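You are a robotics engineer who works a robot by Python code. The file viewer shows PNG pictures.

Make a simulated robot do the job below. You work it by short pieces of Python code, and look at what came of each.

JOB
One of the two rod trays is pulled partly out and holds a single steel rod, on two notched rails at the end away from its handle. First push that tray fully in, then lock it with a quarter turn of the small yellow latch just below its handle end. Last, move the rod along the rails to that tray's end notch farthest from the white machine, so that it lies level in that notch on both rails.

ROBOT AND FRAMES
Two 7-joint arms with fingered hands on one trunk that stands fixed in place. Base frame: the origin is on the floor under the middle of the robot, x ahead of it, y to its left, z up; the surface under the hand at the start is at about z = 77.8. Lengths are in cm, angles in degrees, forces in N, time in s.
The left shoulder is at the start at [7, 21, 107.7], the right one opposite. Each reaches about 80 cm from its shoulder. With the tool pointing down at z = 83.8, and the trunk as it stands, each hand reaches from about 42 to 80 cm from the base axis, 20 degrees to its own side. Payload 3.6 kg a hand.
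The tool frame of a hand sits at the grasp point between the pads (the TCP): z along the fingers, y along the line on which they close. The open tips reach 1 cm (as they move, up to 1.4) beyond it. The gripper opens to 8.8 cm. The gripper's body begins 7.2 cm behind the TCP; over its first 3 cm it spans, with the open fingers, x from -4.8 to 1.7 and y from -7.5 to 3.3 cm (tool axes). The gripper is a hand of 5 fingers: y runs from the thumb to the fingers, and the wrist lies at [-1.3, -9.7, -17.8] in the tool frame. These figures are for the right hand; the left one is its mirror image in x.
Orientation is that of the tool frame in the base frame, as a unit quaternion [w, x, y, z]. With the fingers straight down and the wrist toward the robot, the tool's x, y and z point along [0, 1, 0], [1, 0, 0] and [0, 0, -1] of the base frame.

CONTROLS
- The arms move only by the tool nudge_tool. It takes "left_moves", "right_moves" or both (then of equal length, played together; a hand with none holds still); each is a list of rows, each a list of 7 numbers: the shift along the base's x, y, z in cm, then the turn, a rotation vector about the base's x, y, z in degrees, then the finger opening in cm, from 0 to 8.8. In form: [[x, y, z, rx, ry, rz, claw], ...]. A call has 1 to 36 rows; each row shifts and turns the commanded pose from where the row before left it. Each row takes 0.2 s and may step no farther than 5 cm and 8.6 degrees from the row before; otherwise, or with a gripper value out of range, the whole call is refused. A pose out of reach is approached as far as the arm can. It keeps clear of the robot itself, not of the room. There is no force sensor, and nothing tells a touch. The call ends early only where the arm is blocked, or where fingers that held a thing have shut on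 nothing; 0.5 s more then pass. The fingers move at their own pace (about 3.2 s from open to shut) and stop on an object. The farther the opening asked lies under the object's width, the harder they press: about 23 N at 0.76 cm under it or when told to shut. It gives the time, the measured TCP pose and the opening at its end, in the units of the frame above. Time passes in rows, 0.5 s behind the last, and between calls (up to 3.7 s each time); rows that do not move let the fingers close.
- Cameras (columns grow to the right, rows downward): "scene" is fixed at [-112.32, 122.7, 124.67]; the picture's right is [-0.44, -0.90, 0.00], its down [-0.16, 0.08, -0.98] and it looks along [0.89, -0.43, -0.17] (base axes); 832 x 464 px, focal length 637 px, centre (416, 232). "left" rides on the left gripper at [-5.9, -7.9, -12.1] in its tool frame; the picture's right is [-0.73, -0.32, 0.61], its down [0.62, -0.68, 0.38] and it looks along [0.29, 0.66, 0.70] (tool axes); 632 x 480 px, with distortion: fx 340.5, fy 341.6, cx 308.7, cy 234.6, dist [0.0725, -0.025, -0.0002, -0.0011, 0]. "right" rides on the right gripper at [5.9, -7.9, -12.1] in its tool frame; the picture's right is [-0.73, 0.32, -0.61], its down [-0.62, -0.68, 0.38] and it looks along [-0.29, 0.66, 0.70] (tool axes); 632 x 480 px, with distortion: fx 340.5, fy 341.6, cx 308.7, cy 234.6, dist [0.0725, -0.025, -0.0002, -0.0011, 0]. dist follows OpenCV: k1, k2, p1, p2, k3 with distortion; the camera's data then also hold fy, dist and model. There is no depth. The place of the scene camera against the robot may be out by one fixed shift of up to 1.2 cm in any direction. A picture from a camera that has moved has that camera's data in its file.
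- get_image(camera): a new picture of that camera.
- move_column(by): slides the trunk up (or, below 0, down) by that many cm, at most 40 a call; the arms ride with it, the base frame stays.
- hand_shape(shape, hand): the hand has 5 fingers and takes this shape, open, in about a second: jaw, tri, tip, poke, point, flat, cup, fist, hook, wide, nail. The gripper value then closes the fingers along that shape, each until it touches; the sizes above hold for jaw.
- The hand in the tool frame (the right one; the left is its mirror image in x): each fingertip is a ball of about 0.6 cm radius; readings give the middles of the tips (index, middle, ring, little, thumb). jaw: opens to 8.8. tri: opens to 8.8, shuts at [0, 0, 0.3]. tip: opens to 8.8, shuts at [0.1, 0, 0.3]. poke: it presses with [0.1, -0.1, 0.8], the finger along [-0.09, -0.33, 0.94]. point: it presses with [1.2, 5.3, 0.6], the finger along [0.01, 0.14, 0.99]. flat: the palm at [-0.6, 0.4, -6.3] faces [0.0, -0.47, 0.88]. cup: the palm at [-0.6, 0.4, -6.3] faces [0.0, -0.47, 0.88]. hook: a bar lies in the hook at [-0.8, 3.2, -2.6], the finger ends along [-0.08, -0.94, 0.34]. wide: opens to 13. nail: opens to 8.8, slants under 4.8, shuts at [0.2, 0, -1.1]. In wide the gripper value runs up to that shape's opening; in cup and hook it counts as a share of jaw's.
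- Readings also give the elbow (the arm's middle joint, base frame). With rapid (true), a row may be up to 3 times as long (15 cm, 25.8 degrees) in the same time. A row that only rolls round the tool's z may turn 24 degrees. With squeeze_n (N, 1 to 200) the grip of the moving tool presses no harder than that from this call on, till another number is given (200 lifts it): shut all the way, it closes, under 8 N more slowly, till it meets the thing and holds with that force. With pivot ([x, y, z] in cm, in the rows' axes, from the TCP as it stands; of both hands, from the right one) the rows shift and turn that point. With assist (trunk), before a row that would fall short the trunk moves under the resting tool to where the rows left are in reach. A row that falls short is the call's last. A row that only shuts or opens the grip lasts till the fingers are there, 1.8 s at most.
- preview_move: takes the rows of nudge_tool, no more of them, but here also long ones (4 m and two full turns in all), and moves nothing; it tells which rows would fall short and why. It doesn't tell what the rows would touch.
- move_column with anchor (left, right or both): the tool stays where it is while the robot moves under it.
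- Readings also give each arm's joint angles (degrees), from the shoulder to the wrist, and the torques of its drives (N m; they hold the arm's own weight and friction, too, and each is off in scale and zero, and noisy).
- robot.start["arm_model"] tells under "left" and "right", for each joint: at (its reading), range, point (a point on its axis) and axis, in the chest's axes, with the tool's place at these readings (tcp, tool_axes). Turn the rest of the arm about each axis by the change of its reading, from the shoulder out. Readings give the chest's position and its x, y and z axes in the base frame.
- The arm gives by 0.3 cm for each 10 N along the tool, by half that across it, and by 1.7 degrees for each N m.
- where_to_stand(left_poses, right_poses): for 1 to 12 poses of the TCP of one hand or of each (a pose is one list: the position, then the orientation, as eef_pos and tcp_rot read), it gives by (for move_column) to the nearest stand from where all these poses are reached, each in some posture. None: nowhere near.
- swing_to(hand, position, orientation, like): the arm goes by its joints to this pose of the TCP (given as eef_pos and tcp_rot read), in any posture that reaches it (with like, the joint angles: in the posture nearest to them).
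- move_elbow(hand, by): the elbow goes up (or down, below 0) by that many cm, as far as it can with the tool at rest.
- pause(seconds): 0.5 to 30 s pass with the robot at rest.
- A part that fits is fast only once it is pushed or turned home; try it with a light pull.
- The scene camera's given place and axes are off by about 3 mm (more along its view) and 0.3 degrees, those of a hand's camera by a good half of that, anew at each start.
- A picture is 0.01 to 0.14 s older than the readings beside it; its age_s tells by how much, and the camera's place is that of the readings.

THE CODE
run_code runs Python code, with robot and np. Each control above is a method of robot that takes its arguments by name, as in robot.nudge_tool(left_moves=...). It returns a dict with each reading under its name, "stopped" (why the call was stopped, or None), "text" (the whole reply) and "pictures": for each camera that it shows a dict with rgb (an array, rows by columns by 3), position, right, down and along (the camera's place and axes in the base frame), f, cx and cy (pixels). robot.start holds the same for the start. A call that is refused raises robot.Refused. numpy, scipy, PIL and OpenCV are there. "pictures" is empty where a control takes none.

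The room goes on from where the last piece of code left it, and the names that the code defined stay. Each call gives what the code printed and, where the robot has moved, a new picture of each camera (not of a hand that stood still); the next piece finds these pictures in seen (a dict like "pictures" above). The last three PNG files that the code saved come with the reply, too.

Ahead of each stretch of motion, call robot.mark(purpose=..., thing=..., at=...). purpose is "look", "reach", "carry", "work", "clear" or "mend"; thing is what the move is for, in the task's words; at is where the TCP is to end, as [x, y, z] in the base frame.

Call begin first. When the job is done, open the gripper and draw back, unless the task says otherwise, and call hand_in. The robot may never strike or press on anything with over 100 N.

Request:
begin()

```text
The code runs in /workdir/runs/start0.
time: 0.0
left_eef_pos: [44.79, 26.83, 99.53]
left_tcp_rot: [0.0, 0.707, 0.707, 0.0]
left_width: 8.81
left_shape: jaw
left_fingertips: [[-0.5, 4.94, 0.18], [0.88, 5.0, 0.31], [2.27, 4.96, -0.05], [3.55, 4.76, -1.58], [0.0, -4.95, 0.13]]
left_joint angles: [105.1, 76.1, -85.4, 130.8, 75.0, -80.9, 55.7]
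left_joint torques: [4.83, -2.82, 4.41, -1.43, -0.44, 0.29, 0.02]
left_elbow: [16.94, 50.3, 110.93]
right_eef_pos: [54.06, -17.27, 106.54]
right_tcp_rot: [-0.001, 0.708, 0.706, 0.0]
right_width: 8.76
right_shape: jaw
right_fingertips: [[0.45, 4.82, 0.15], [-0.92, 5.0, 0.32], [-2.33, 4.98, 0.04], [-3.62, 4.83, -1.64], [-0.02, -5.04, 0.08]]
right_joint angles: [117.6, 47.5, -94.3, 105.6, 80.7, -80.9, 59.0]
right_joint torques: [12.05, -0.63, 6.16, -2.32, -0.6, 0.26, 0.02]
right_elbow: [27.52, -42.07, 118.01]
trunk travel left (down, up): [-61.3, 32.7]
chest position: [0.24, 0.04, 107.77]
chest axes: [[1.0, -0.0002, -0.0024], [0.0002, 1.0, -0.0004], [0.0024, 0.0004, 1.0]]
at 0 s; pictures: scene, right, left
```

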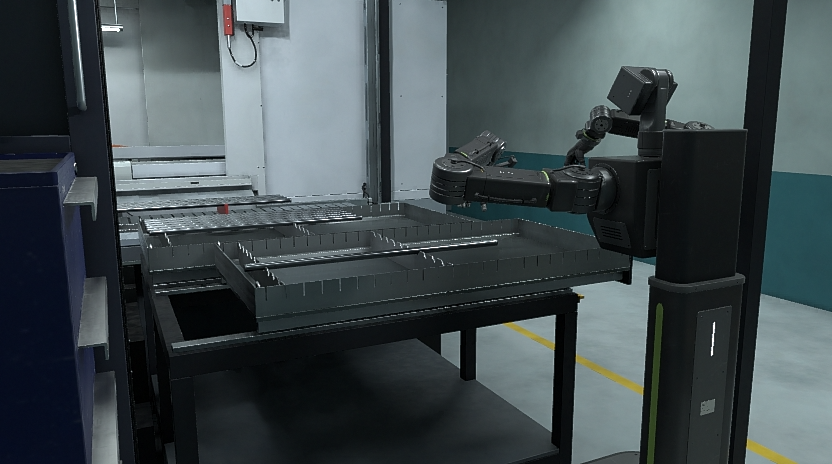

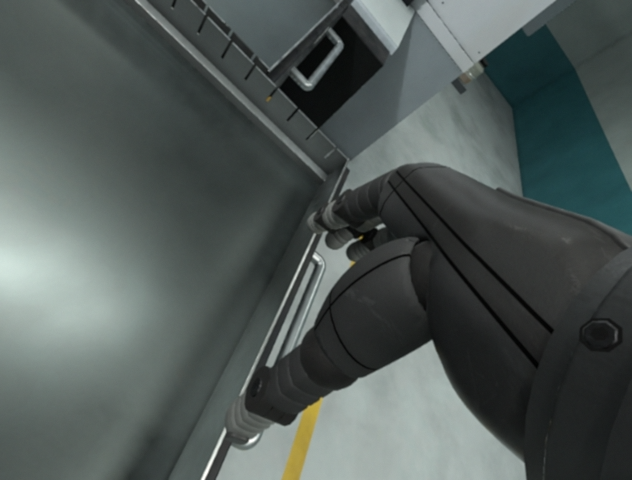

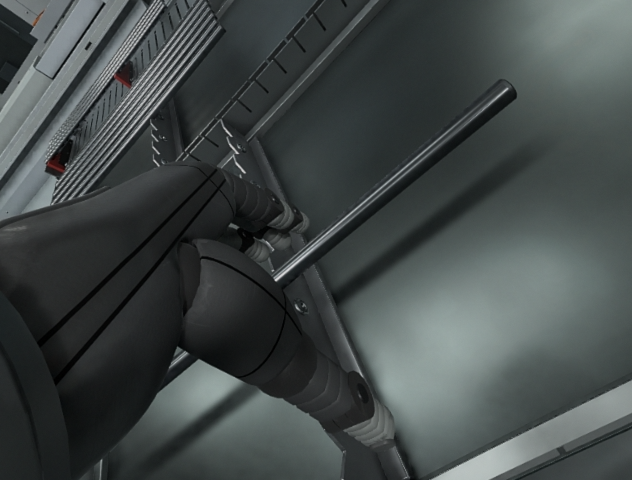

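```python
from PIL import Image
import cv2, pickle
S=robot.start
print(S.keys())
for k,p in S['pictures'].items():
    print(k,{a:(b if a!='rgb' else b.shape) for a,b in p.items()})
    Image.fromarray(p['rgb']).save(f'start_{k}.png')
print(S['arm_model'])
def crop(p,x0,y0,x1,y1,s,name,gamma=0.7):
    a=p['rgb'] if isinstance(p,dict) else p
    c=a[y0:y1,x0:x1]
    c=(255*(c/255.)**gamma).astype(np.uint8)
    c=cv2.resize(c,None,fx=s,fy=s,interpolation=cv2.INTER_CUBIC)
    Image.fromarray(c).save(name)
P0=S['pictures']
crop(P0['scene'],110,170,400,370,4,'a.png')
crop(P0['scene'],380,170,670,370,4,'b.png')
crop(P0['right'],130,0,430,240,4,'c.png')
```

```text
dict_keys(['stopped', 'text', 'time', 'left_eef_pos', 'left_tcp_rot', 'left_width', 'left_shape', 'left_fingertips', 'left_joint angles', 'left_joint torques', 'left_elbow', 'right_eef_pos', 'right_tcp_rot', 'right_width', 'right_shape', 'right_fingertips', 'right_joint angles', 'right_joint torques', 'right_elbow', 'trunk travel left (down, up)', 'chest position', 'chest axes', 'pictures', 'arm_model'])
scene {'position': array([-112.32,  122.7 ,  124.67]), 'right': array([-0.4358, -0.9001,  0.    ]), 'down': array([-0.1556,  0.0753, -0.985 ]), 'along': array([ 0.8865, -0.4292, -0.1728]), 'f': 637.4, 'cx': 416.0, 'cy': 232.0, 'age_s': 0.031, 'rgb': (464, 832, 3)}
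right {'position': array([ 46.24, -11.44, 118.57]), 'right': array([ 0.3221, -0.7255,  0.6083]), 'down': array([-0.682 , -0.6234, -0.3825]), 'along': array([ 0.6567, -0.2916, -0.6955]), 'f': 340.5, 'cx': 308.7, 'cy': 234.6, 'fy': 341.6, 'dist': array([ 0.0725, -0.025 , -0.0002, -0.0011,  0.    ]), 'model': 'radial', 'age_s': 0.027, 'rgb': (480, 632, 3)}
left {'position': array([ 36.78,  21.05, 111.59]), 'right': array([-0.3238, -0.7264, -0.6063]), 'down': array([-0.6826,  0.623 , -0.382 ]), 'along': array([ 0.6551,  0.2901, -0.6975]), 'f': 340.5, 'cx': 308.7, 'cy': 234.6, 'fy': 341.6, 'dist': array([ 0.0725, -0.025 , -0.0002, -0.0011,  0.    ]), 'model': 'radial', 'age_s': 0.053, 'rgb': (480, 632, 3)}
{'left': {'at': [105.12, 76.11, -85.4, 130.81, 74.99, -80.89, 55.72], 'range': [[-66.0, 170.0], [-23.0, 147.0], [-147.0, 147.0], [2.0, 144.0], [-164.0, 164.0], [-81.0, 81.0], [-172.0, 172.0]], 'point': [[6.74, 14.19, 0.04], [6.74, 20.98, 0.04], [8.87, 29.92, 0.62], [16.5, 50.07, 2.96], [23.77, 44.15, 5.68], [34.45, 28.0, 9.83], [37.77, 28.0, 5.45]], 'axis': [[0.0, -1.0, -0.0004], [-0.2631, -0.0004, 0.9648], [-0.2316, -0.9707, -0.0636], [0.3374, -0.0188, -0.9412], [-0.5392, 0.8157, -0.2096], [-0.6579, -0.5634, -0.4998], [-0.6045, -0.0007, 0.7966]], 'slides': [False, False, False, False, False, False, False], 'tcp': [44.2, 26.75, -7.92], 'tool_axes': [[-0.0006, 1.0, 0.0005], [1.0, 0.0006, 0.0034], [0.0034, 0.0005, -1.0]]}, 'right': {'at': [117.6, 47.55, -94.29, 105.61, 80.71, -80.91, 59.01], 'range': [[-66.0, 170.0], [-23.0, 147.0], [-147.0, 147.0], [2.0, 144.0], [-164.0, 164.0], [-81.0, 81.0], [-172.0, 172.0]], 'point': [[6.74, -14.28, 0.03], [6.74, -21.07, 0.02], [12.24, -27.87, 2.91], [27.06, -41.75, 10.46], [33.93, -35.4, 13.25], [43.83, -18.64, 16.85], [47.16, -18.63, 12.47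]], 'axis': [[0.0, -1.0, -0.0004], [0.4655, 0.0004, -0.885], [0.5974, -0.738, 0.3139], [-0.4153, 0.0502, 0.9083], [0.5, 0.8467, 0.1818], [0.6829, -0.5146, 0.5185], [0.6049, 0.0004, -0.7963]], 'slides': [False, False, False, False, False, False, False], 'tcp': [53.59, -17.37, -0.9], 'tool_axes': [[-0.0005, 1.0, 0.0002], [1.0, 0.0005, 0.0039], [0.0039, 0.0002, -1.0]]}}
at 0 s; pictures: a.png, b.png, c.png
```

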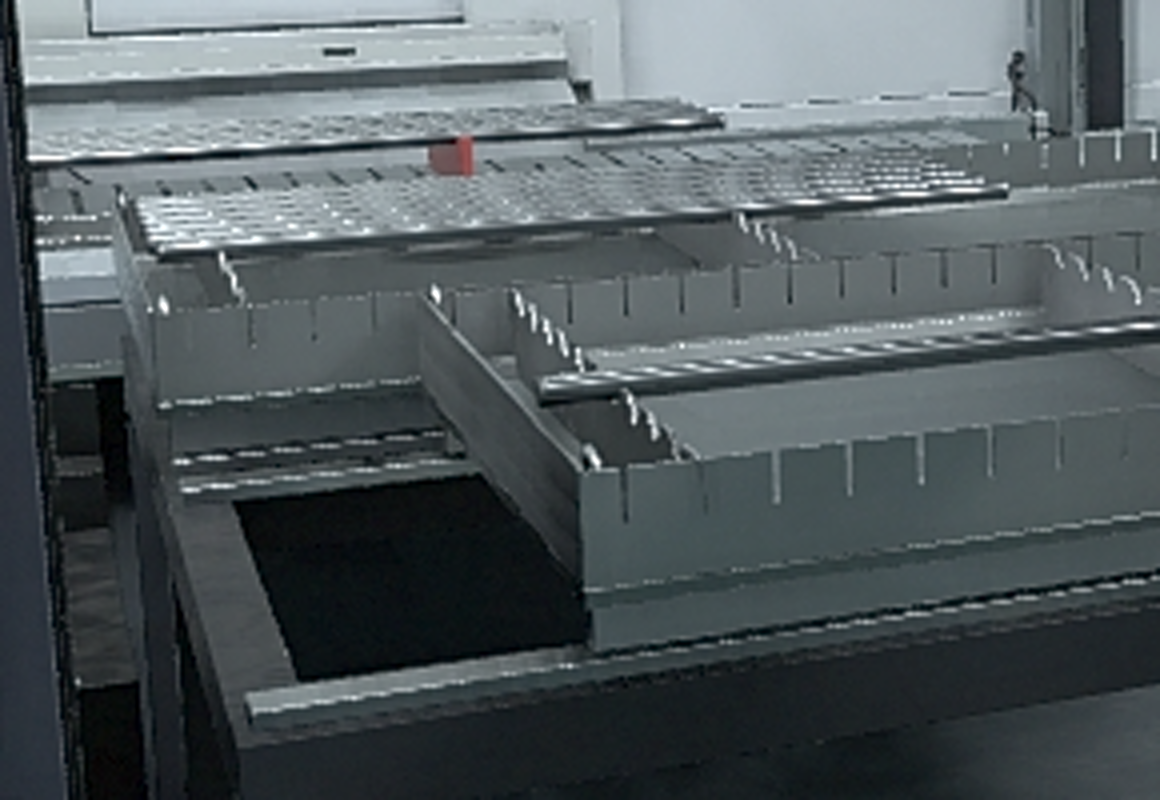

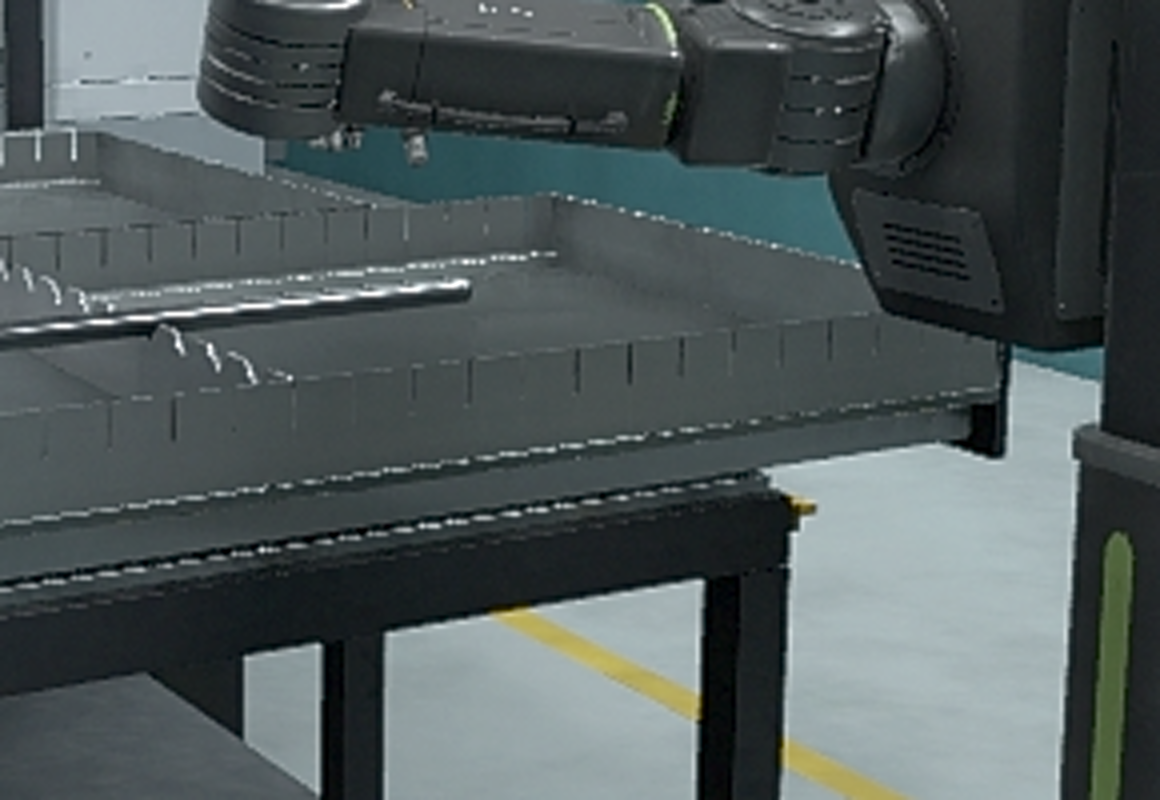

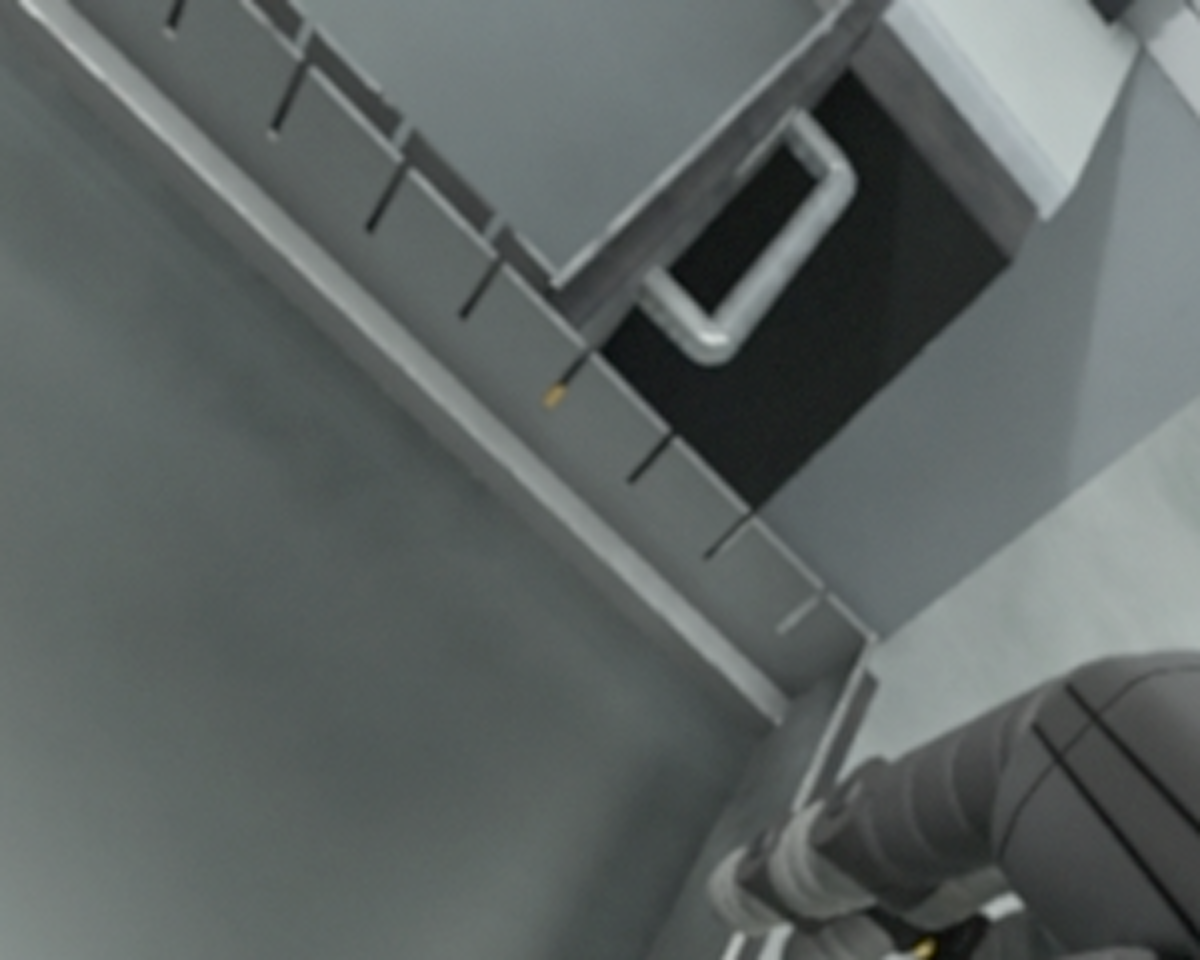

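```python
from scipy.spatial.transform import Rotation as Rot
def Kof(p): return np.array([[p['f'],0,p['cx']],[0,p.get('fy',p['f']),p['cy']],[0,0,1.]])
def Dof(p): return np.array(p.get('dist',np.zeros(5)),float)
def Rof(p): return np.stack([p['right'],p['down'],p['along']],1)
def ray(p,u,v):
    n=cv2.undistortPoints(np.array([[[u,v]]],float),Kof(p),Dof(p))[0,0]
    d=Rof(p)@np.array([n[0],n[1],1]); return np.array(p['position'],float),d/np.linalg.norm(d)
def hit(p,u,v,ax,val):
    o,d=ray(p,u,v); return o+d*(val-o[ax])/d[ax]
def proj(p,X):
    X=np.atleast_2d(np.array(X,float)); c=(X-p['position'])@Rof(p)
    x=c[:,0]/c[:,2];y=c[:,1]/c[:,2];k1,k2,p1,p2,k3=Dof(p);r2=x*x+y*y
    g=1+k1*r2+k2*r2*r2
    xd=x*g+2*p1*x*y+p2*(r2+2*x*x);yd=y*g+p1*(r2+2*y*y)+2*p2*x*y
    K=Kof(p);uv=np.stack([K[0,0]*xd+K[0,2],K[1,1]*yd+K[1,2]],1)
    uv[(c[:,2]<=0.1)|(r2>2.5)]=-1000
    return uv
def tri(*obs):
    A=np.zeros((3,3));b=np.zeros(3);rs=[]
    for p,u,v in obs:
        o,d=ray(p,u,v);M=np.eye(3)-np.outer(d,d);A+=M;b+=M@o;rs.append((o,d))
    X=np.linalg.solve(A,b)
    return X.round(2),[round(float(np.linalg.norm(np.cross(X-o,d))),2) for o,d in rs]
def ortho(p,z,x0,x1,y0,y1,s,name,gamma=0.7,grid=5):
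    # top view: up=+x, left=+y
    xs=np.arange(x1,x0,-1/s);ys=np.arange(y1,y0,-1/s)
    Y,X=np.meshgrid(ys,xs)
    uv=proj(p,np.stack([X.ravel(),Y.ravel(),np.full(X.size,z)],1)).astype(np.float32)
    im=cv2.remap(p['rgb'],uv[:,0].reshape(X.shape),uv[:,1].reshape(X.shape),cv2.INTER_CUBIC)
    im=np.ascontiguousarray((255*(im/255.)**gamma).astype(np.uint8))
    for x in np.arange(np.ceil(x0/grid)*grid,x1,grid):
        r=int((x1-x)*s);cv2.line(im,(0,r),(12,r),(255,255,0),1);cv2.putText(im,'%g'%x,(14,r+4),0,0.4,(255,255,0),1)
        for y in np.arange(np.ceil(y0/grid)*grid,y1,grid): cv2.circle(im,(int((y1-y)*s),r),1,(255,255,0),-1)
    for y in np.arange(np.ceil(y0/grid)*grid,y1,grid):
        c=int((y1-y)*s);cv2.line(im,(c,0),(c,12),(255,255,0),1);cv2.putText(im,'%g'%y,(c-8,24),0,0.4,(255,255,0),1)
    Image.fromarray(im).save(name)
np.set_printoptions(precision=2,suppress=True)
sc,r0,l0=P0['scene'],P0['right'],P0['left']
print('far handle corner top',tri((sc,380+555/4,170+195/4),(r0,130+873/4,637/4)))
print('tray2 near handle corner', tri((sc,380+380/4,170+208/4),(r0,130+557/4,283/4)))
print('rod end',tri((sc,380+470/4,170+290/4),(l0,508,90)))
crop(l0,130,80,380,340,4,'a.png')
crop(r0,180,180,400,480,4,'b.png')
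crop(sc,550,260,640,320,12,'c.png')
```

```text
far handle corner top (array([ 98.82, -26.03,  85.18]), [0.36, 0.36])
tray2 near handle corner (array([100.73,  -6.42,  84.99]), [0.21, 0.21])
rod end (array([59.09, 10.03, 85.49]), [0.24, 0.24])
at 0 s; pictures: a.png, b.png, c.png
```

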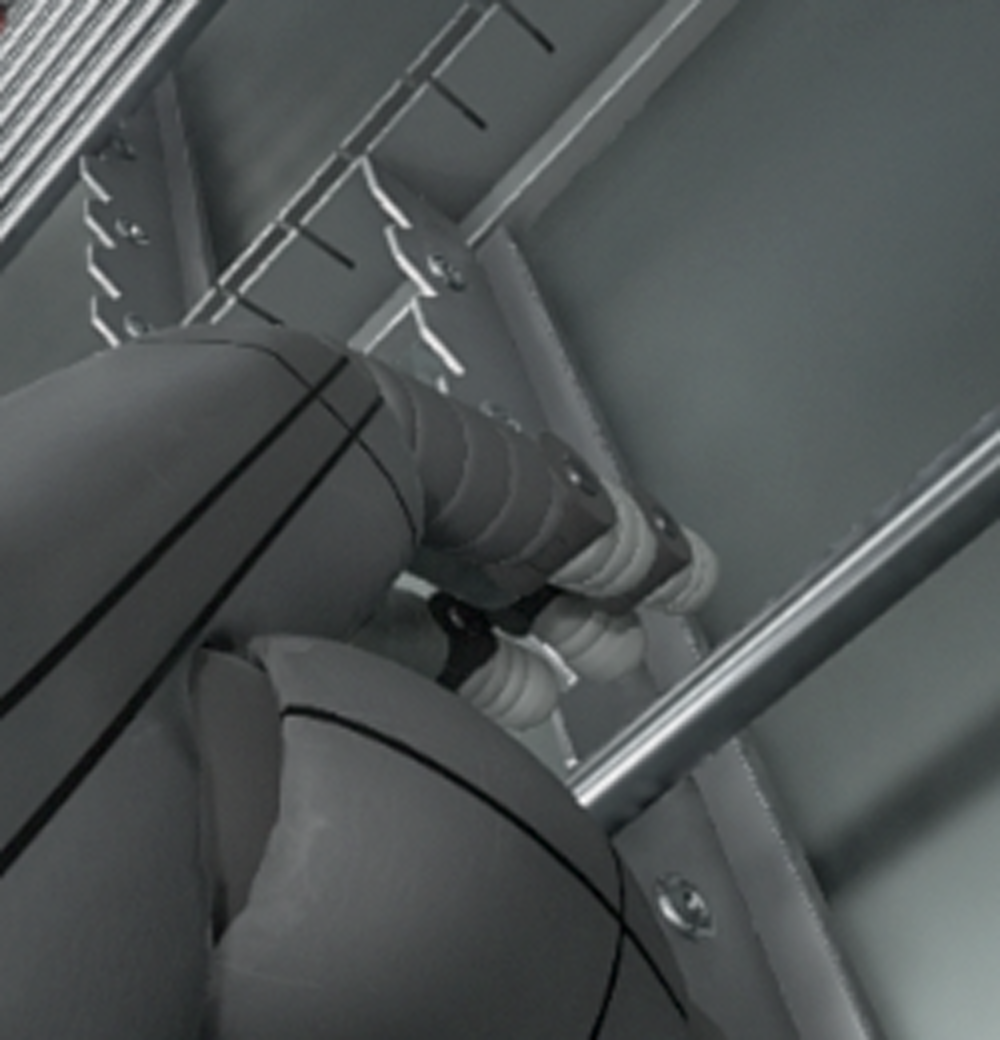

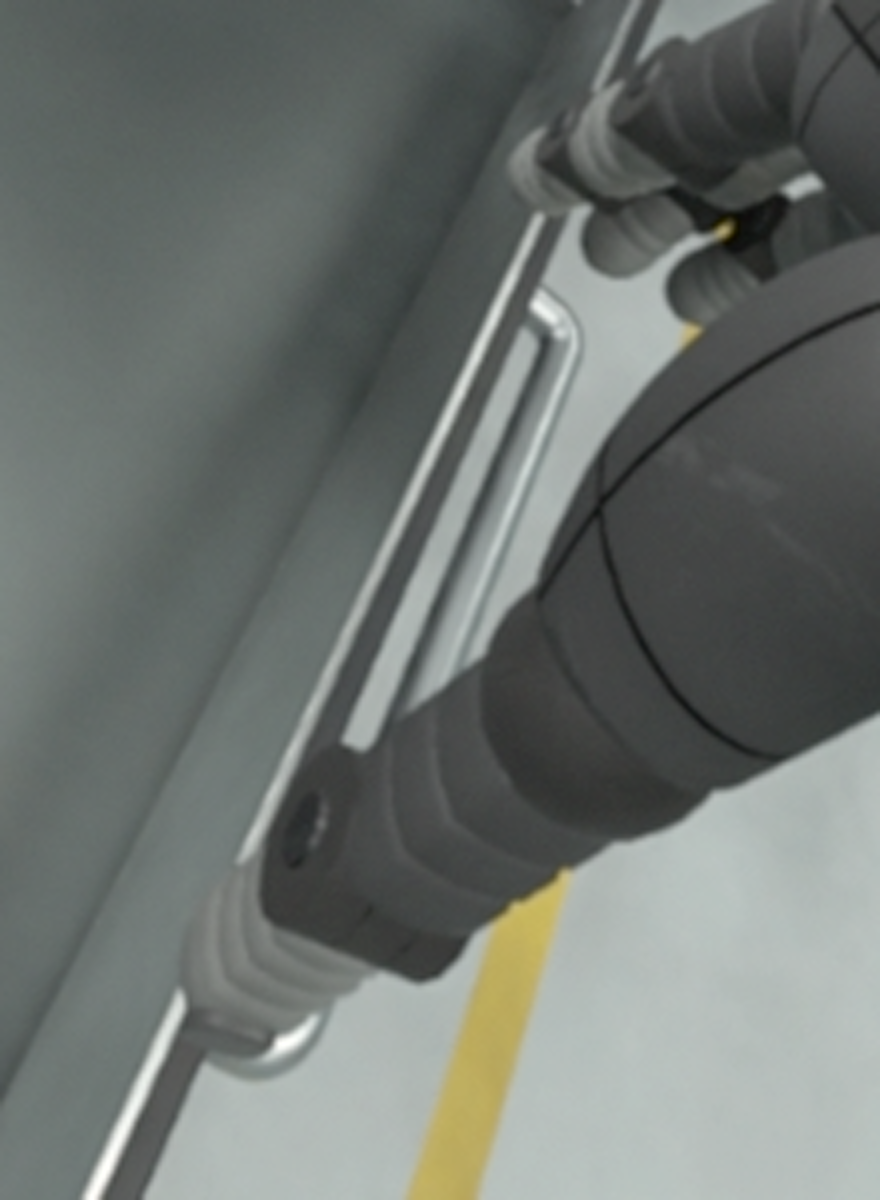

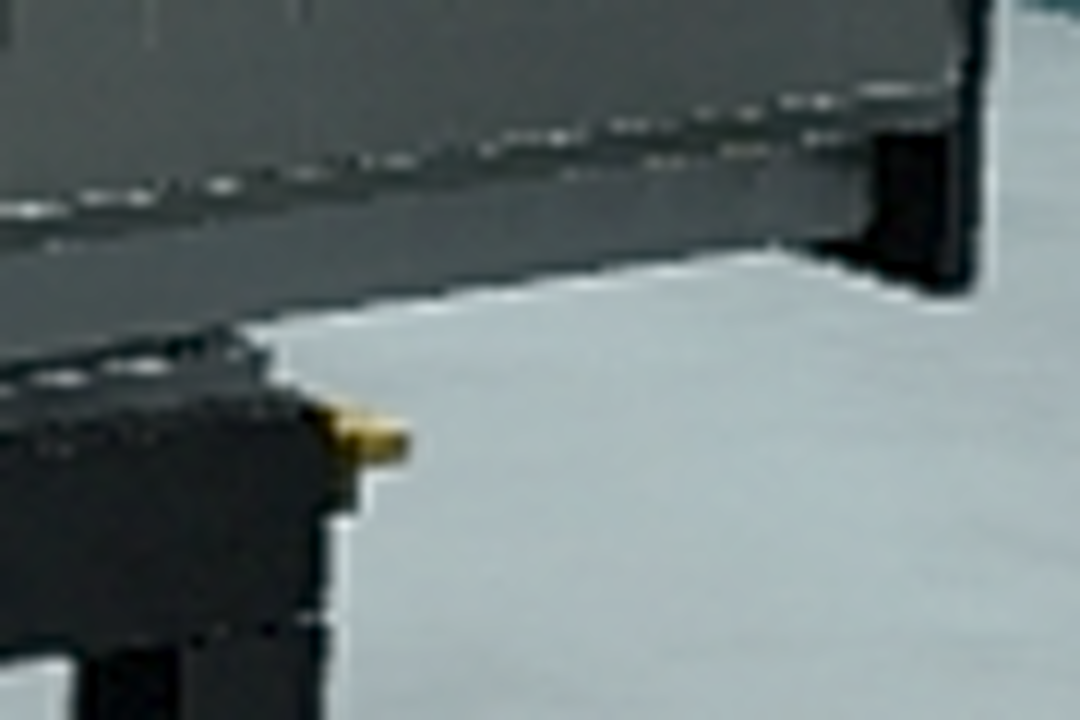

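```python
ortho(r0,85.1,30,140,-50,20,9,'a.png')
ortho(l0,85.1,25,120,-10,90,10,'b.png')
ortho(sc,85.1,20,130,-40,110,8,'c.png')
for n,(u,v) in dict(nearleft=(110+582/4,170+472/4),farleft=(110+420/4,170+290/4),t2left=(110+150/4,170+312/4),rodL=(110+540/4,170+390/4)).items(): print(n,hit(sc,u,v,2,85.1))
```

```text
nearleft [37.6 92.8 85.1]
farleft [101.49  92.53  85.1 ]
t2left [101.26 113.05  85.1 ]
rodL [60.58 90.8  85.1 ]
at 0 s; pictures: a.png, b.png, c.png
```

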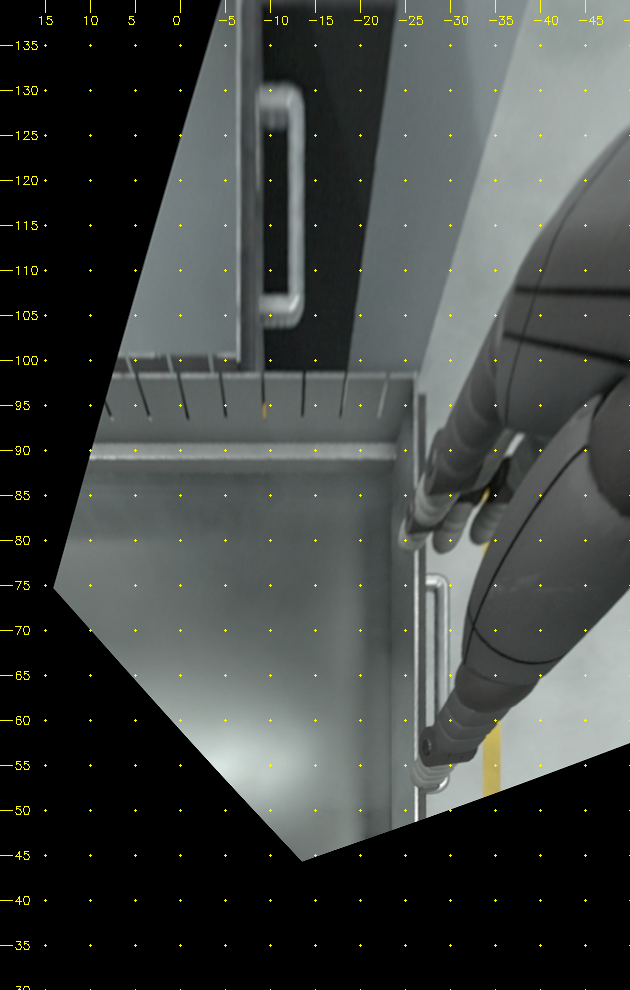

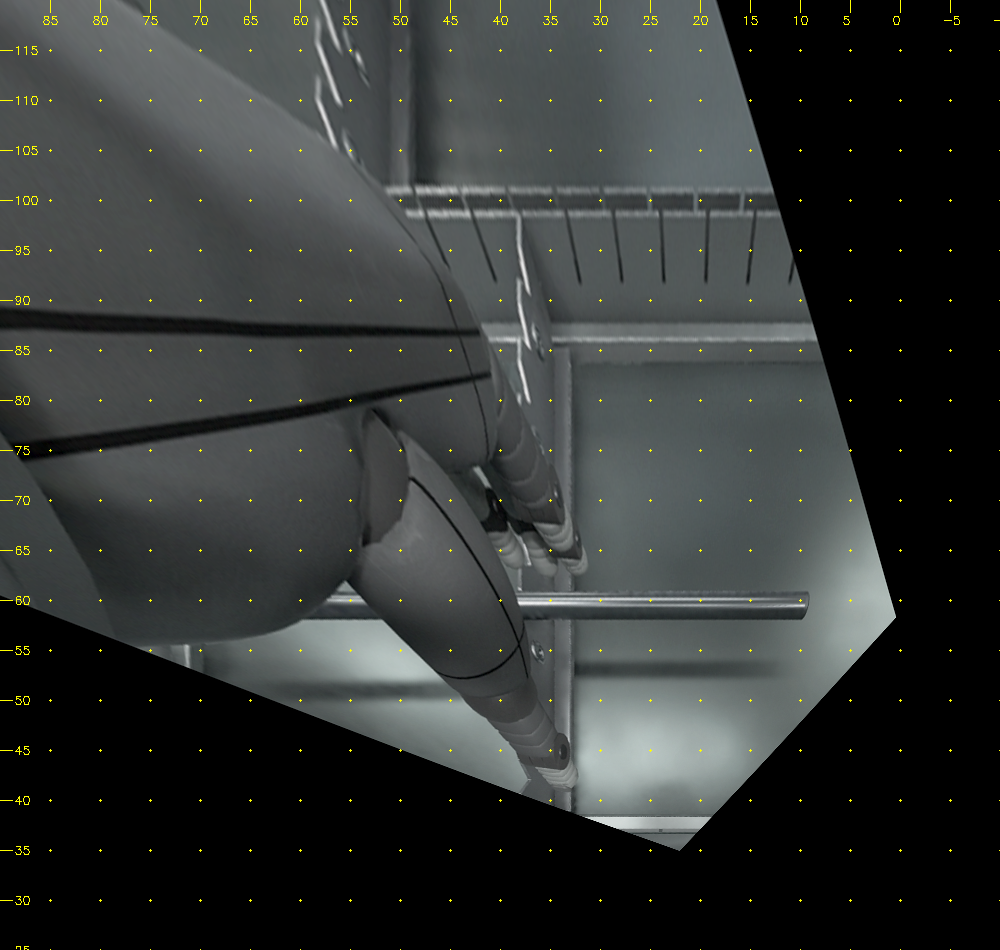

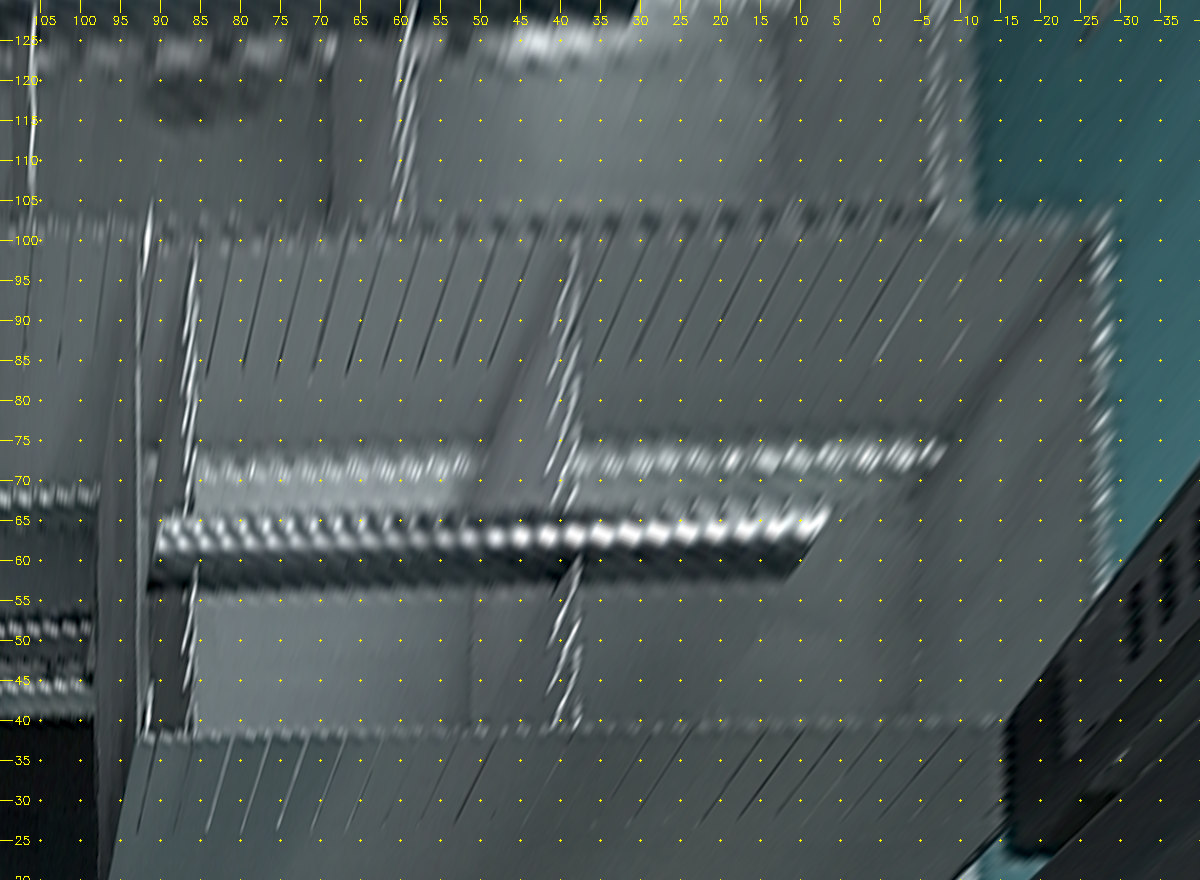

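```python
for y in (-7,-8,-9,-10,-11): print('latch tip',hit(sc,550+405/12,260+440/12,1,y),' latch2',hit(r0,268.3,99,1,y))
for x in (36,37,38):
    print('plate bottom',hit(sc,550+975/12,260+295/12,0,x),'frame corner',hit(sc,550+325/12,260+410/12,0,x),hit(sc,550+325/12,260+620/12,0,x))
AM=S['arm_model']
def fk(hand,q,chest=None,full=False):
    m=AM[hand];R=np.eye(3);t=np.zeros(3);pts=[]
    for i in range(7):
        a=np.array(m['axis'][i]);a/=np.linalg.norm(a);p=np.array(m['point'][i])
        pts.append(R@p+t)
        Ri=Rot.from_rotvec(a*np.radians(q[i]-m['at'][i])).as_matrix()
        t=R@(p-Ri@p)+t;R=R@Ri
    c=np.array(S['chest position']) if chest is None else np.array([0.24,0.04,chest])
    C=np.array(S['chest axes']).T
    P=C@(R@np.array(m['tcp'])+t)+c;T=C@R@np.array(m['tool_axes']).T
    return (P,T,[C@p+c for p in pts]) if full else (P,T)
print(fk('right',S['right_joint angles'],full=True))
from scipy.optimize import least_squares
def ik(hand,P,T,q0,chest=None,w=0.002,mid=0.0):
    rg=np.array(AM[hand]['range']);q0=np.clip(q0,rg[:,0]+.5,rg[:,1]-.5)
    def f(q):
        p,t=fk(hand,q,chest)
        return np.r_[p-P,Rot.from_matrix(t@T.T).as_rotvec()*30,w*(q-q0),mid*((q-rg.mean(1))/(np.ptp(rg,axis=1)/2))**4]
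    r=least_squares(f,q0,bounds=(rg[:,0],rg[:,1]))
    return r.x,np.linalg.norm(r.fun[:6])
def Q(T): x,y,z,w=Rot.from_matrix(T).as_quat(); return [w,x,y,z]
def Tq(q): return Rot.from_quat([q[1],q[2],q[3],q[0]]).as_matrix()
def Tzy(z,y):
    z=np.array(z,float);z/=np.linalg.norm(z);y=np.array(y,float);y=y-z*(y@z);y/=np.linalg.norm(y);return np.stack([np.cross(y,z),y,z],1)
ims=[robot.get_image(camera='scene')['pictures']['scene']['rgb'].astype(float) for i in range(6)]
scavg=np.mean(ims,0)
crop(scavg,560,280,600,310,24,'a.png',0.5)
crop(scavg,400,50,760,300,3,'b.png',0.6)
```

```text
latch tip [36.6  -7.   70.95]  latch2 [150.15  -7.    46.29]
latch tip [37.75 -8.   70.53]  latch2 [126.75  -8.    62.57]
latch tip [38.9  -9.   70.12]  latch2 [103.35  -9.    78.85]
latch tip [ 40.04 -10.    69.71]  latch2 [ 79.94 -10.    95.13]
latch tip [ 41.19 -11.    69.29]  latch2 [ 56.54 -11.   111.41]
plate bottom [ 36.   -25.71  72.8 ] frame corner [36.   -3.82 72.28] [36.   -4.13 66.69]
plate bottom [ 37.   -26.71  72.45] frame corner [37.   -4.68 71.93] [37.   -4.99 66.29]
plate bottom [ 38.   -27.71  72.1 ] frame corner [38.   -5.53 71.57] [38.   -5.84 65.9 ]
(array([ 53.83, -17.31, 106.74]), array([[-0.,  1.,  0.],
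       [ 1.,  0., -0.],
       [-0.,  0., -1.]]), [array([  6.98, -14.24, 107.79]), array([  6.98, -21.03, 107.78]), array([ 12.49, -27.83, 110.66]), array([ 27.33, -41.69, 118.19]), array([ 34.21, -35.34, 120.96]), array([ 44.11, -18.57, 124.52]), array([ 47.43, -18.56, 120.13])])
at 0 s; pictures: a.png, b.png
```

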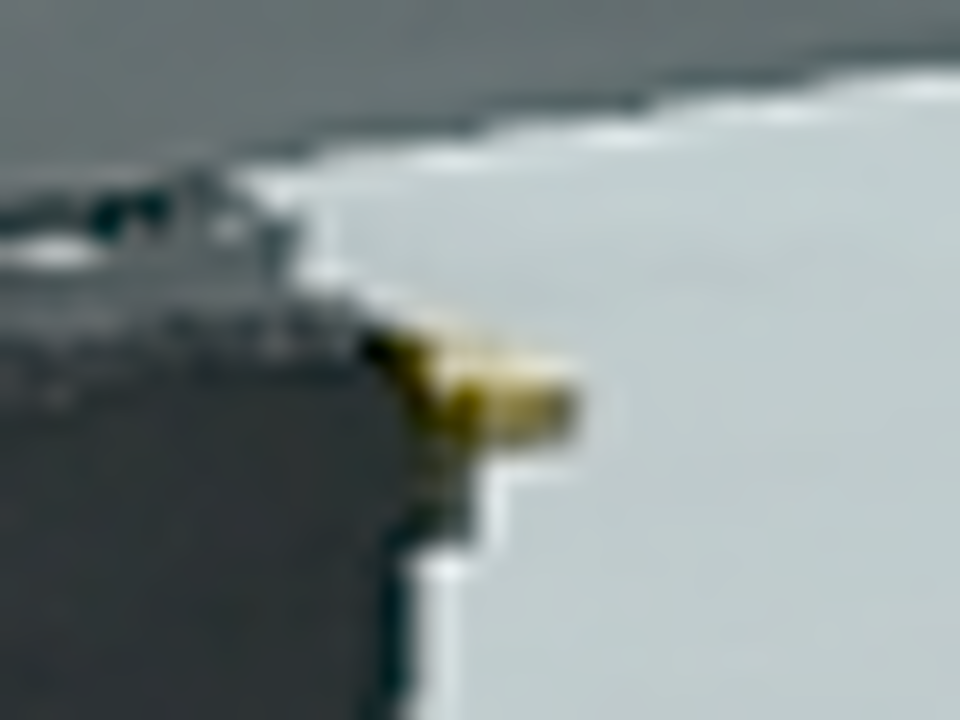

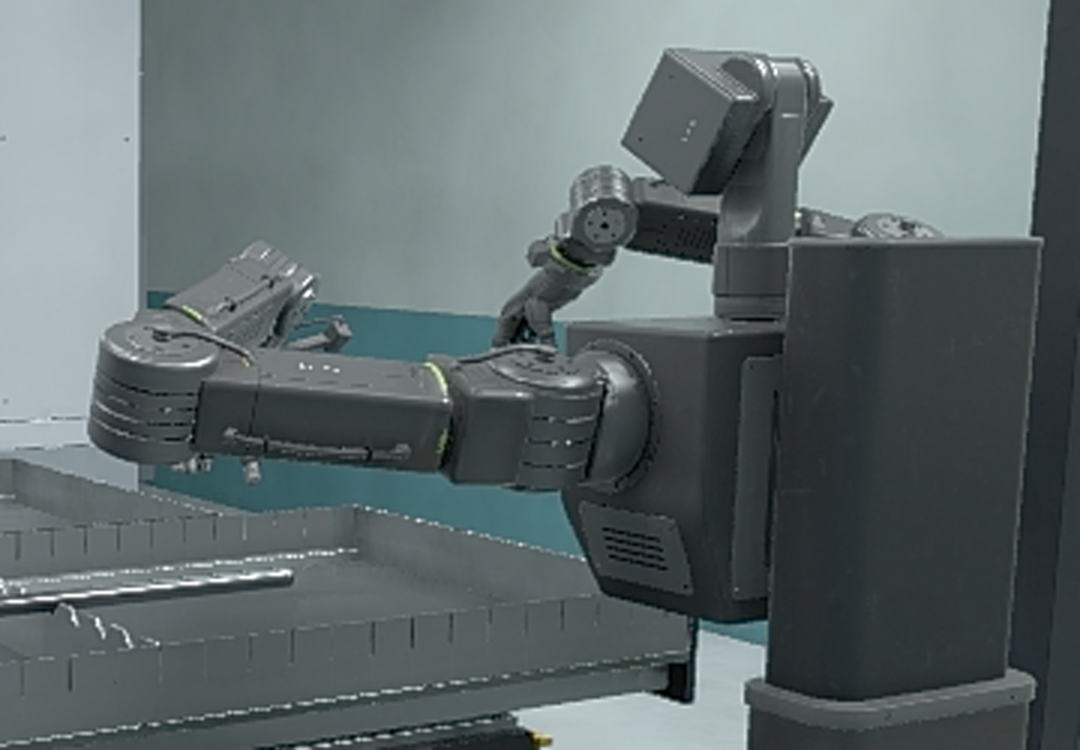

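```python
from scipy.interpolate import PchipInterpolator, CubicSpline
from scipy.spatial.transform import Slerp
last=S
def pose(h): return np.array(last[h+'_eef_pos'],float),Tq(last[h+'_tcp_rot'])
def mkrows(start,wps,v=3.5,w=7.0,ease=True,n=None):
    # start and wps: (P,T,grip); smooth curve through the waypoints
    W=[start]+list(wps);Ps=np.array([a[0] for a in W],float);Rs=Rot.from_matrix([a[1] for a in W]);G=[a[2] for a in W]
    d=[max(np.linalg.norm(Ps[i+1]-Ps[i])/v,np.degrees((Rs[i+1]*Rs[i].inv()).magnitude())/w,1e-3) for i in range(len(W)-1)]
    s=np.r_[0,np.cumsum(d)];f=PchipInterpolator(s,Ps);sl=Slerp(s,Rs)
    N=n or int(np.ceil(s[-1]+(2 if ease else 0)))
    while True:
        sp=np.ones(N)
        if ease and N>=5: sp[[0,-1]]=.35;sp[[1,-2]]=.7
        t=np.clip(np.r_[0,np.cumsum(sp)]/sp.sum()*s[-1],0,s[-1])
        p=f(t);r=sl(t);g=np.interp(t,s,G)
        rows=[[*map(float,p[i+1]-p[i]),*map(float,np.degrees((r[i+1]*r[i].inv()).as_rotvec())),float(g[i+1])] for i in range(N)]
        a=np.array(rows)
        if np.linalg.norm(a[:,:3],axis=1).max()<4.95 and np.linalg.norm(a[:,3:6],axis=1).max()<8.5: return rows
        N+=1
def show(r,hs=('left','right')):
    print('t',r['time'],'stopped',r['stopped'],'chest',r['chest position'])
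    for h in hs:
        for k in ('eef_pos','tcp_rot','width','joint angles','joint torques','elbow'): print(' ',h,k,r[h+'_'+k])
def Rv(*v): return Rot.from_rotvec(np.radians(v)).as_matrix()
Tside=Tzy([0,1,0],[1,0,0])
Tpush=Rv(-10,0,0)@Rv(0,0,-20)@Tside
p0,T0=pose('right')
Tmid=Slerp([0,1],Rot.from_matrix([T0,Tpush]))(0.6).as_matrix()
rows=mkrows((p0,T0,8.8),[([58,-37,97],Tmid,8.8),([61,-38,78.8],Tpush,8.8),([61,-13,78.8],Tpush,8.8)])
print(len(rows));print(robot.preview_move(right_moves=rows)['text'])
q=np.array(S['right_joint angles'])
for P,T in [([58,-37,97],Tmid),([61,-38,78.8],Tpush),([61,-13,78.8],Tpush)]:
    q,e=ik('right',P,T,q);print(q,e,fk('right',q,full=True)[2][3::2])
```

```text
23
every row is in reach
right fingertips at the last pose, as now bent (base frame): [[65.6, -14.4, 79.6], [65.8, -14.6, 78.2], [65.7, -15.2, 76.9], [64.9, -16.8, 75.9], [56.3, -11.3, 78.5]]
[ 89.41  79.27 -90.84  88.77 125.63 -33.77  15.96] 0.0023126898622376577 [array([ 15.53, -50.63, 107.66]), array([ 44.72, -48.71, 106.93])]
[ 31.21  49.7  -36.55  50.02 164.   -45.55 -30.55] 0.0017649543125826252 [array([ 19.94, -43.31,  90.91]), array([ 45.81, -51.41,  79.9 ])]
[ 25.08  37.81 -42.43  84.7  159.61  -4.45 -33.91] 0.0010690053405061756 [array([ 19.7 , -38.29,  85.67]), array([ 45.81, -26.41,  79.89])]
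at 0 s; pictures: scene
```

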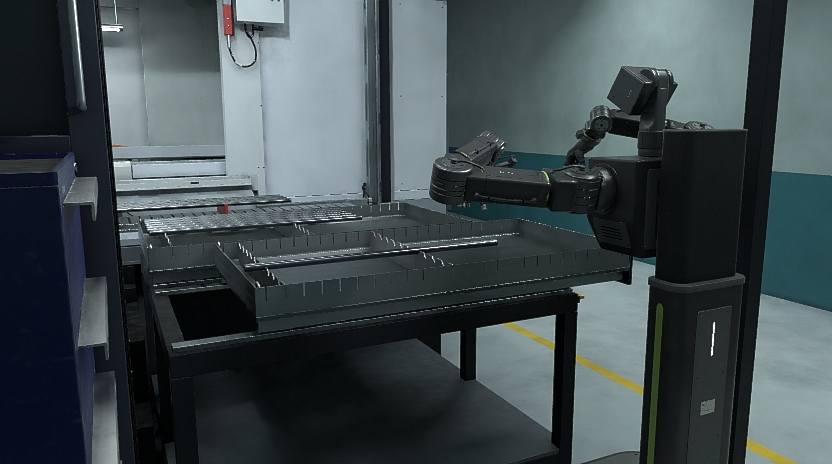

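```python
for name,T in dict(p1=Tpush,p2=Rv(0,0,-20)@Tside,p3=Rv(0,0,-10)@Tside).items():
  for q0 in ([40,60,-60,70,120,-30,0],[40,60,-60,70,30,30,100]):
    q=np.array(q0,float)
    for P in ([60,-40,92],[60,-38,78.8],[60,-25,78.8],[60,-13,78.8]):
        q,e=ik('right',P,T,q,mid=0.1);print(name,P,q.round(),round(e,2),fk('right',q,full=True)[2][3].round())
print()
for q0 in ([40,60,-60,70,120,-30,0],[20,50,-40,70,60,30,60]):
  for sg in (1,-1):
    q=np.array(q0,float)
    for a in (0,30,60,90,120,150,180):
        T=Rv(0,sg*a,0)@Tside
        q,e=ik('right',[43,-11,69],T,q,mid=0.1);print(sg*a,T[:,1].round(1),q.round(),round(e,2),fk('right',q,full=True)[2][3].round())
```

```text
p1 [60, -40, 92] [ 24.  59. -17.  72. 141. -41.  -1.] 0.0 [ 16. -47.  94.]
p1 [60, -38, 78.8] [ 22.  42. -10.  54. 135. -50. -18.] 0.0 [ 18. -41.  87.]
p1 [60, -25, 78.8] [ 14.  37. -15.  78. 125. -28.  -7.] 0.0 [ 16. -39.  84.]
p1 [60, -13, 78.8] [ 20.  35. -35.  87. 117.  -7.   4.] 0.0 [ 18. -37.  84.]
p1 [60, -40, 92] [ 60.  73. -78.  71.  14.  36. 147.] 0.0 [ 17. -50. 102.]
p1 [60, -38, 78.8] [ 46.  58. -75.  54.  23.  45. 131.] 0.0 [ 21. -46.  95.]
p1 [60, -25, 78.8] [ 36.  56. -62.  78.  30.  22. 113.] 0.0 [ 19. -45.  93.]
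p1 [60, -13, 78.8] [ 25.  41. -46.  87.  25.   4. 103.] 0.0 [ 19. -39.  86.]
p2 [60, -40, 92] [ 22.  54. -11.  69. 143. -44.   1.] 0.0 [ 17. -46.  92.]
p2 [60, -38, 78.8] [ 24.  37.  -5.  47. 137. -56. -16.] 0.0 [ 20. -39.  87.]
p2 [60, -25, 78.8] [ 13.  29.  -7.  73. 127. -36.  -8.] 0.0 [ 16. -36.  82.]
p2 [60, -13, 78.8] [ 13.  22. -17.  83. 116. -20.  -1.] 0.0 [ 16. -32.  80.]
p2 [60, -40, 92] [ 55.  71. -75.  69.  22.  41. 147.] 0.0 [ 18. -49. 101.]
p2 [60, -38, 78.8] [ 44.  54. -74.  47.  27.  53. 136.] 0.0 [ 22. -44.  94.]
p2 [60, -25, 78.8] [ 36.  53. -64.  73.  36.  30. 116.] 0.0 [ 20. -44.  92.]
p2 [60, -13, 78.8] [ 26.  39. -49.  83.  37.  13. 100.] 0.0 [ 20. -39.  86.]
p3 [60, -40, 92] [ 35.  53. -21.  54. 146. -60.  -3.] 0.0 [ 20. -45.  94.]
p3 [60, -38, 78.8] [ 46.  35. -19.  13. 138. -78. -26.] 0.09 [ 27. -38.  92.]
p3 [60, -25, 78.8] [ 21.  32. -12.  62. 132. -49. -11.] 0.0 [ 19. -37.  84.]
p3 [60, -13, 78.8] [ 18.  23. -18.  75. 121. -34.  -5.] 0.0 [ 19. -32.  82.]
p3 [60, -40, 92] [ 62.  64. -81.  54.  14.  57. 156.] 0.0 [ 21. -47. 101.]
p3 [60, -38, 78.8] [ 52.  39. -78.  13.  16.  77. 148.] 0.11 [ 27. -38.  92.]
p3 [60, -25, 78.8] [ 44.  51. -74.  62.  23.  43. 132.] 0.0 [ 23. -43.  93.]
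p3 [60, -13, 78.8] [ 40.  43. -67.  75.  28.  25. 119.] 0.0 [ 23. -40.  90.]

0 [1. 0. 0.] [ -5.  28. -20.  83. 139. -42. -30.] 0.0 [  7. -34.  80.]
30 [ 0.9  0.  -0.5] [  3.  45. -39.  94. 131. -24.  14.] 0.0 [ 11. -41.  85.]
60 [ 0.5  0.  -0.9] [ 21.  54. -59.  97. 113. -27.  67.] 0.0 [ 16. -44.  90.]
90 [ 0.  0. -1.] [ 33.  52. -65.  91. 114. -47.  95.] 0.0 [ 19. -43.  91.]
120 [-0.5  0.  -0.9] [ 43.  45. -73.  77. 126. -68. 111.] 0.0 [ 24. -41.  91.]
150 [-0.9  0.  -0.5] [  64.   35. -113.   58.  164.  -81.  112.] 0.25 [ 31. -36.  95.]
180 [-1.  0. -0.] [  57.   39. -103.   67.  164.  -81.  140.] 6.38 [ 28. -38.  93.]
0 [1. 0. 0.] [ -5.  28. -20.  83. 139. -42. -30.] 0.0 [  7. -34.  80.]
-30 [0.9 0.  0.5] [  1.  16. -10.  65. 141. -68. -63.] 0.0 [ 10. -29.  78.]
-60 [0.5 0.  0.9] [ 11.  23. -32.  55. 164. -81. -99.] 2.28 [ 15. -32.  80.]
-90 [0. 0. 1.] [  14.   29.  -39.   65.  164.  -81. -124.] 7.79 [ 16. -34.  81.]
-120 [-0.5  0.   0.9] [  24.   36.  -56.   71.  164.  -81. -154.] 10.93 [ 19. -37.  85.]
-150 [-0.9  0.   0.5] [  32.   40.  -63.   75.  154.  -81. -172.] 11.68 [ 22. -39.  87.]
-180 [-1.  0.  0.] [  26.   39.  -45.   89.  125.  -81. -172.] 14.14 [ 20. -39.  86.]
0 [1. 0. 0.] [ 25.  49. -78.  83.  36.  41.  99.] 0.0 [ 17. -42.  88.]
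30 [ 0.9  0.  -0.5] [ 38.  56. -91.  94.  41.  21. 123.] 0.0 [ 19. -45.  92.]
60 [ 0.5  0.  -0.9] [  72.   51. -129.   97.   43.   18.  160.] 0.0 [ 26. -44. 100.]
90 [ 0.  0. -1.] [  85.   42. -147.  103.   62.   18.  172.] 5.89 [ 31. -40. 103.]
120 [-0.5  0.  -0.9] [  90.   40. -147.  115.   88.    5.  172.] 14.39 [ 31. -40. 105.]
150 [-0.9  0.  -0.5] [  64.   35. -113.   58.  164.  -81.  112.] 0.25 [ 31. -36.  95.]
180 [-1.  0. -0.] [  57.   39. -103.   67.  164.  -81.  140.] 6.38 [ 28. -38.  93.]
0 [1. 0. 0.] [ 25.  49. -78.  83.  36.  41.  99.] 0.0 [ 17. -42.  88.]
-30 [0.9 0.  0.5] [ 23.  39. -72.  65.  26.  65.  83.] 0.0 [ 18. -38.  85.]
-60 [0.5 0.  0.9] [ 17.  28. -49.  54.   0.  81.  73.] 2.04 [ 17. -34.  82.]
-90 [0. 0. 1.] [ 22.  34. -58.  64.  -0.  81.  47.] 7.46 [ 18. -36.  84.]
-120 [-0.5  0.   0.9] [ 36.  40. -78.  69.  -0.  81.  16.] 10.55 [ 22. -39.  88.]
-150 [-0.9  0.   0.5] [  55.   40. -104.   70.   -0.   81.  -18.] 10.02 [ 27. -39.  93.]
-180 [-1.  0.  0.] [  68.   35. -124.   66.   -0.   81.  -49.] 6.03 [ 31. -37.  96.]
at 0 s; pictures: none, as the robot has not moved
```

```python
Tpush=Rv(-15,0,0)@Rv(0,0,-20)@Tside
robot.mark(purpose='reach',thing='handle of the pulled-out tray',at=[60,-37,79])
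last=robot.hand_shape(shape='fist',hand='right');print(last['right_width'],last['right_fingertips'])
g=float(np.clip(last['right_width'],0,8.8))
p0,T0=pose('right')
Tm=Slerp([0,1],Rot.from_matrix([T0,Tpush]))(0.6).as_matrix()
rows=mkrows((p0,T0,g),[([56.5,-34,100],Tm,g),([58,-39,89],Tpush,g)])
last=robot.nudge_tool(right_moves=rows);show(last,['right']);print(last['right_fingertips'])
```

```text
0.0 [[0.35, -0.55, -4.47], [-0.79, -0.51, -4.63], [-2.1, -0.8, -4.93], [-3.19, -0.9, -5.13], [1.89, 1.76, -1.66]]
t 3.3 stopped stopped in row 6 (right hand): the arm was blocked; the commanded pose is now the measured one chest [0.27, 0.04, 107.73]
  right eef_pos [55.27, -25.97, 104.68]
  right tcp_rot [-0.092, 0.716, 0.678, 0.14]
  right width 0.0
  right joint angles [110.9, 67.6, -92.1, 106.2, 85.9, -63.1, 51.7]
  right joint torques [10.16, -0.95, 6.75, -1.88, -0.26, 0.41, -0.02]
  right elbow [20.47, -47.99, 112.62]
[[0.43, -0.33, -4.85], [-0.81, -0.61, -4.82], [-2.1, -0.81, -5.33], [-3.06, -0.8, -5.55], [1.6, 1.51, -1.61]]
at 3 s; pictures: scene, right
```

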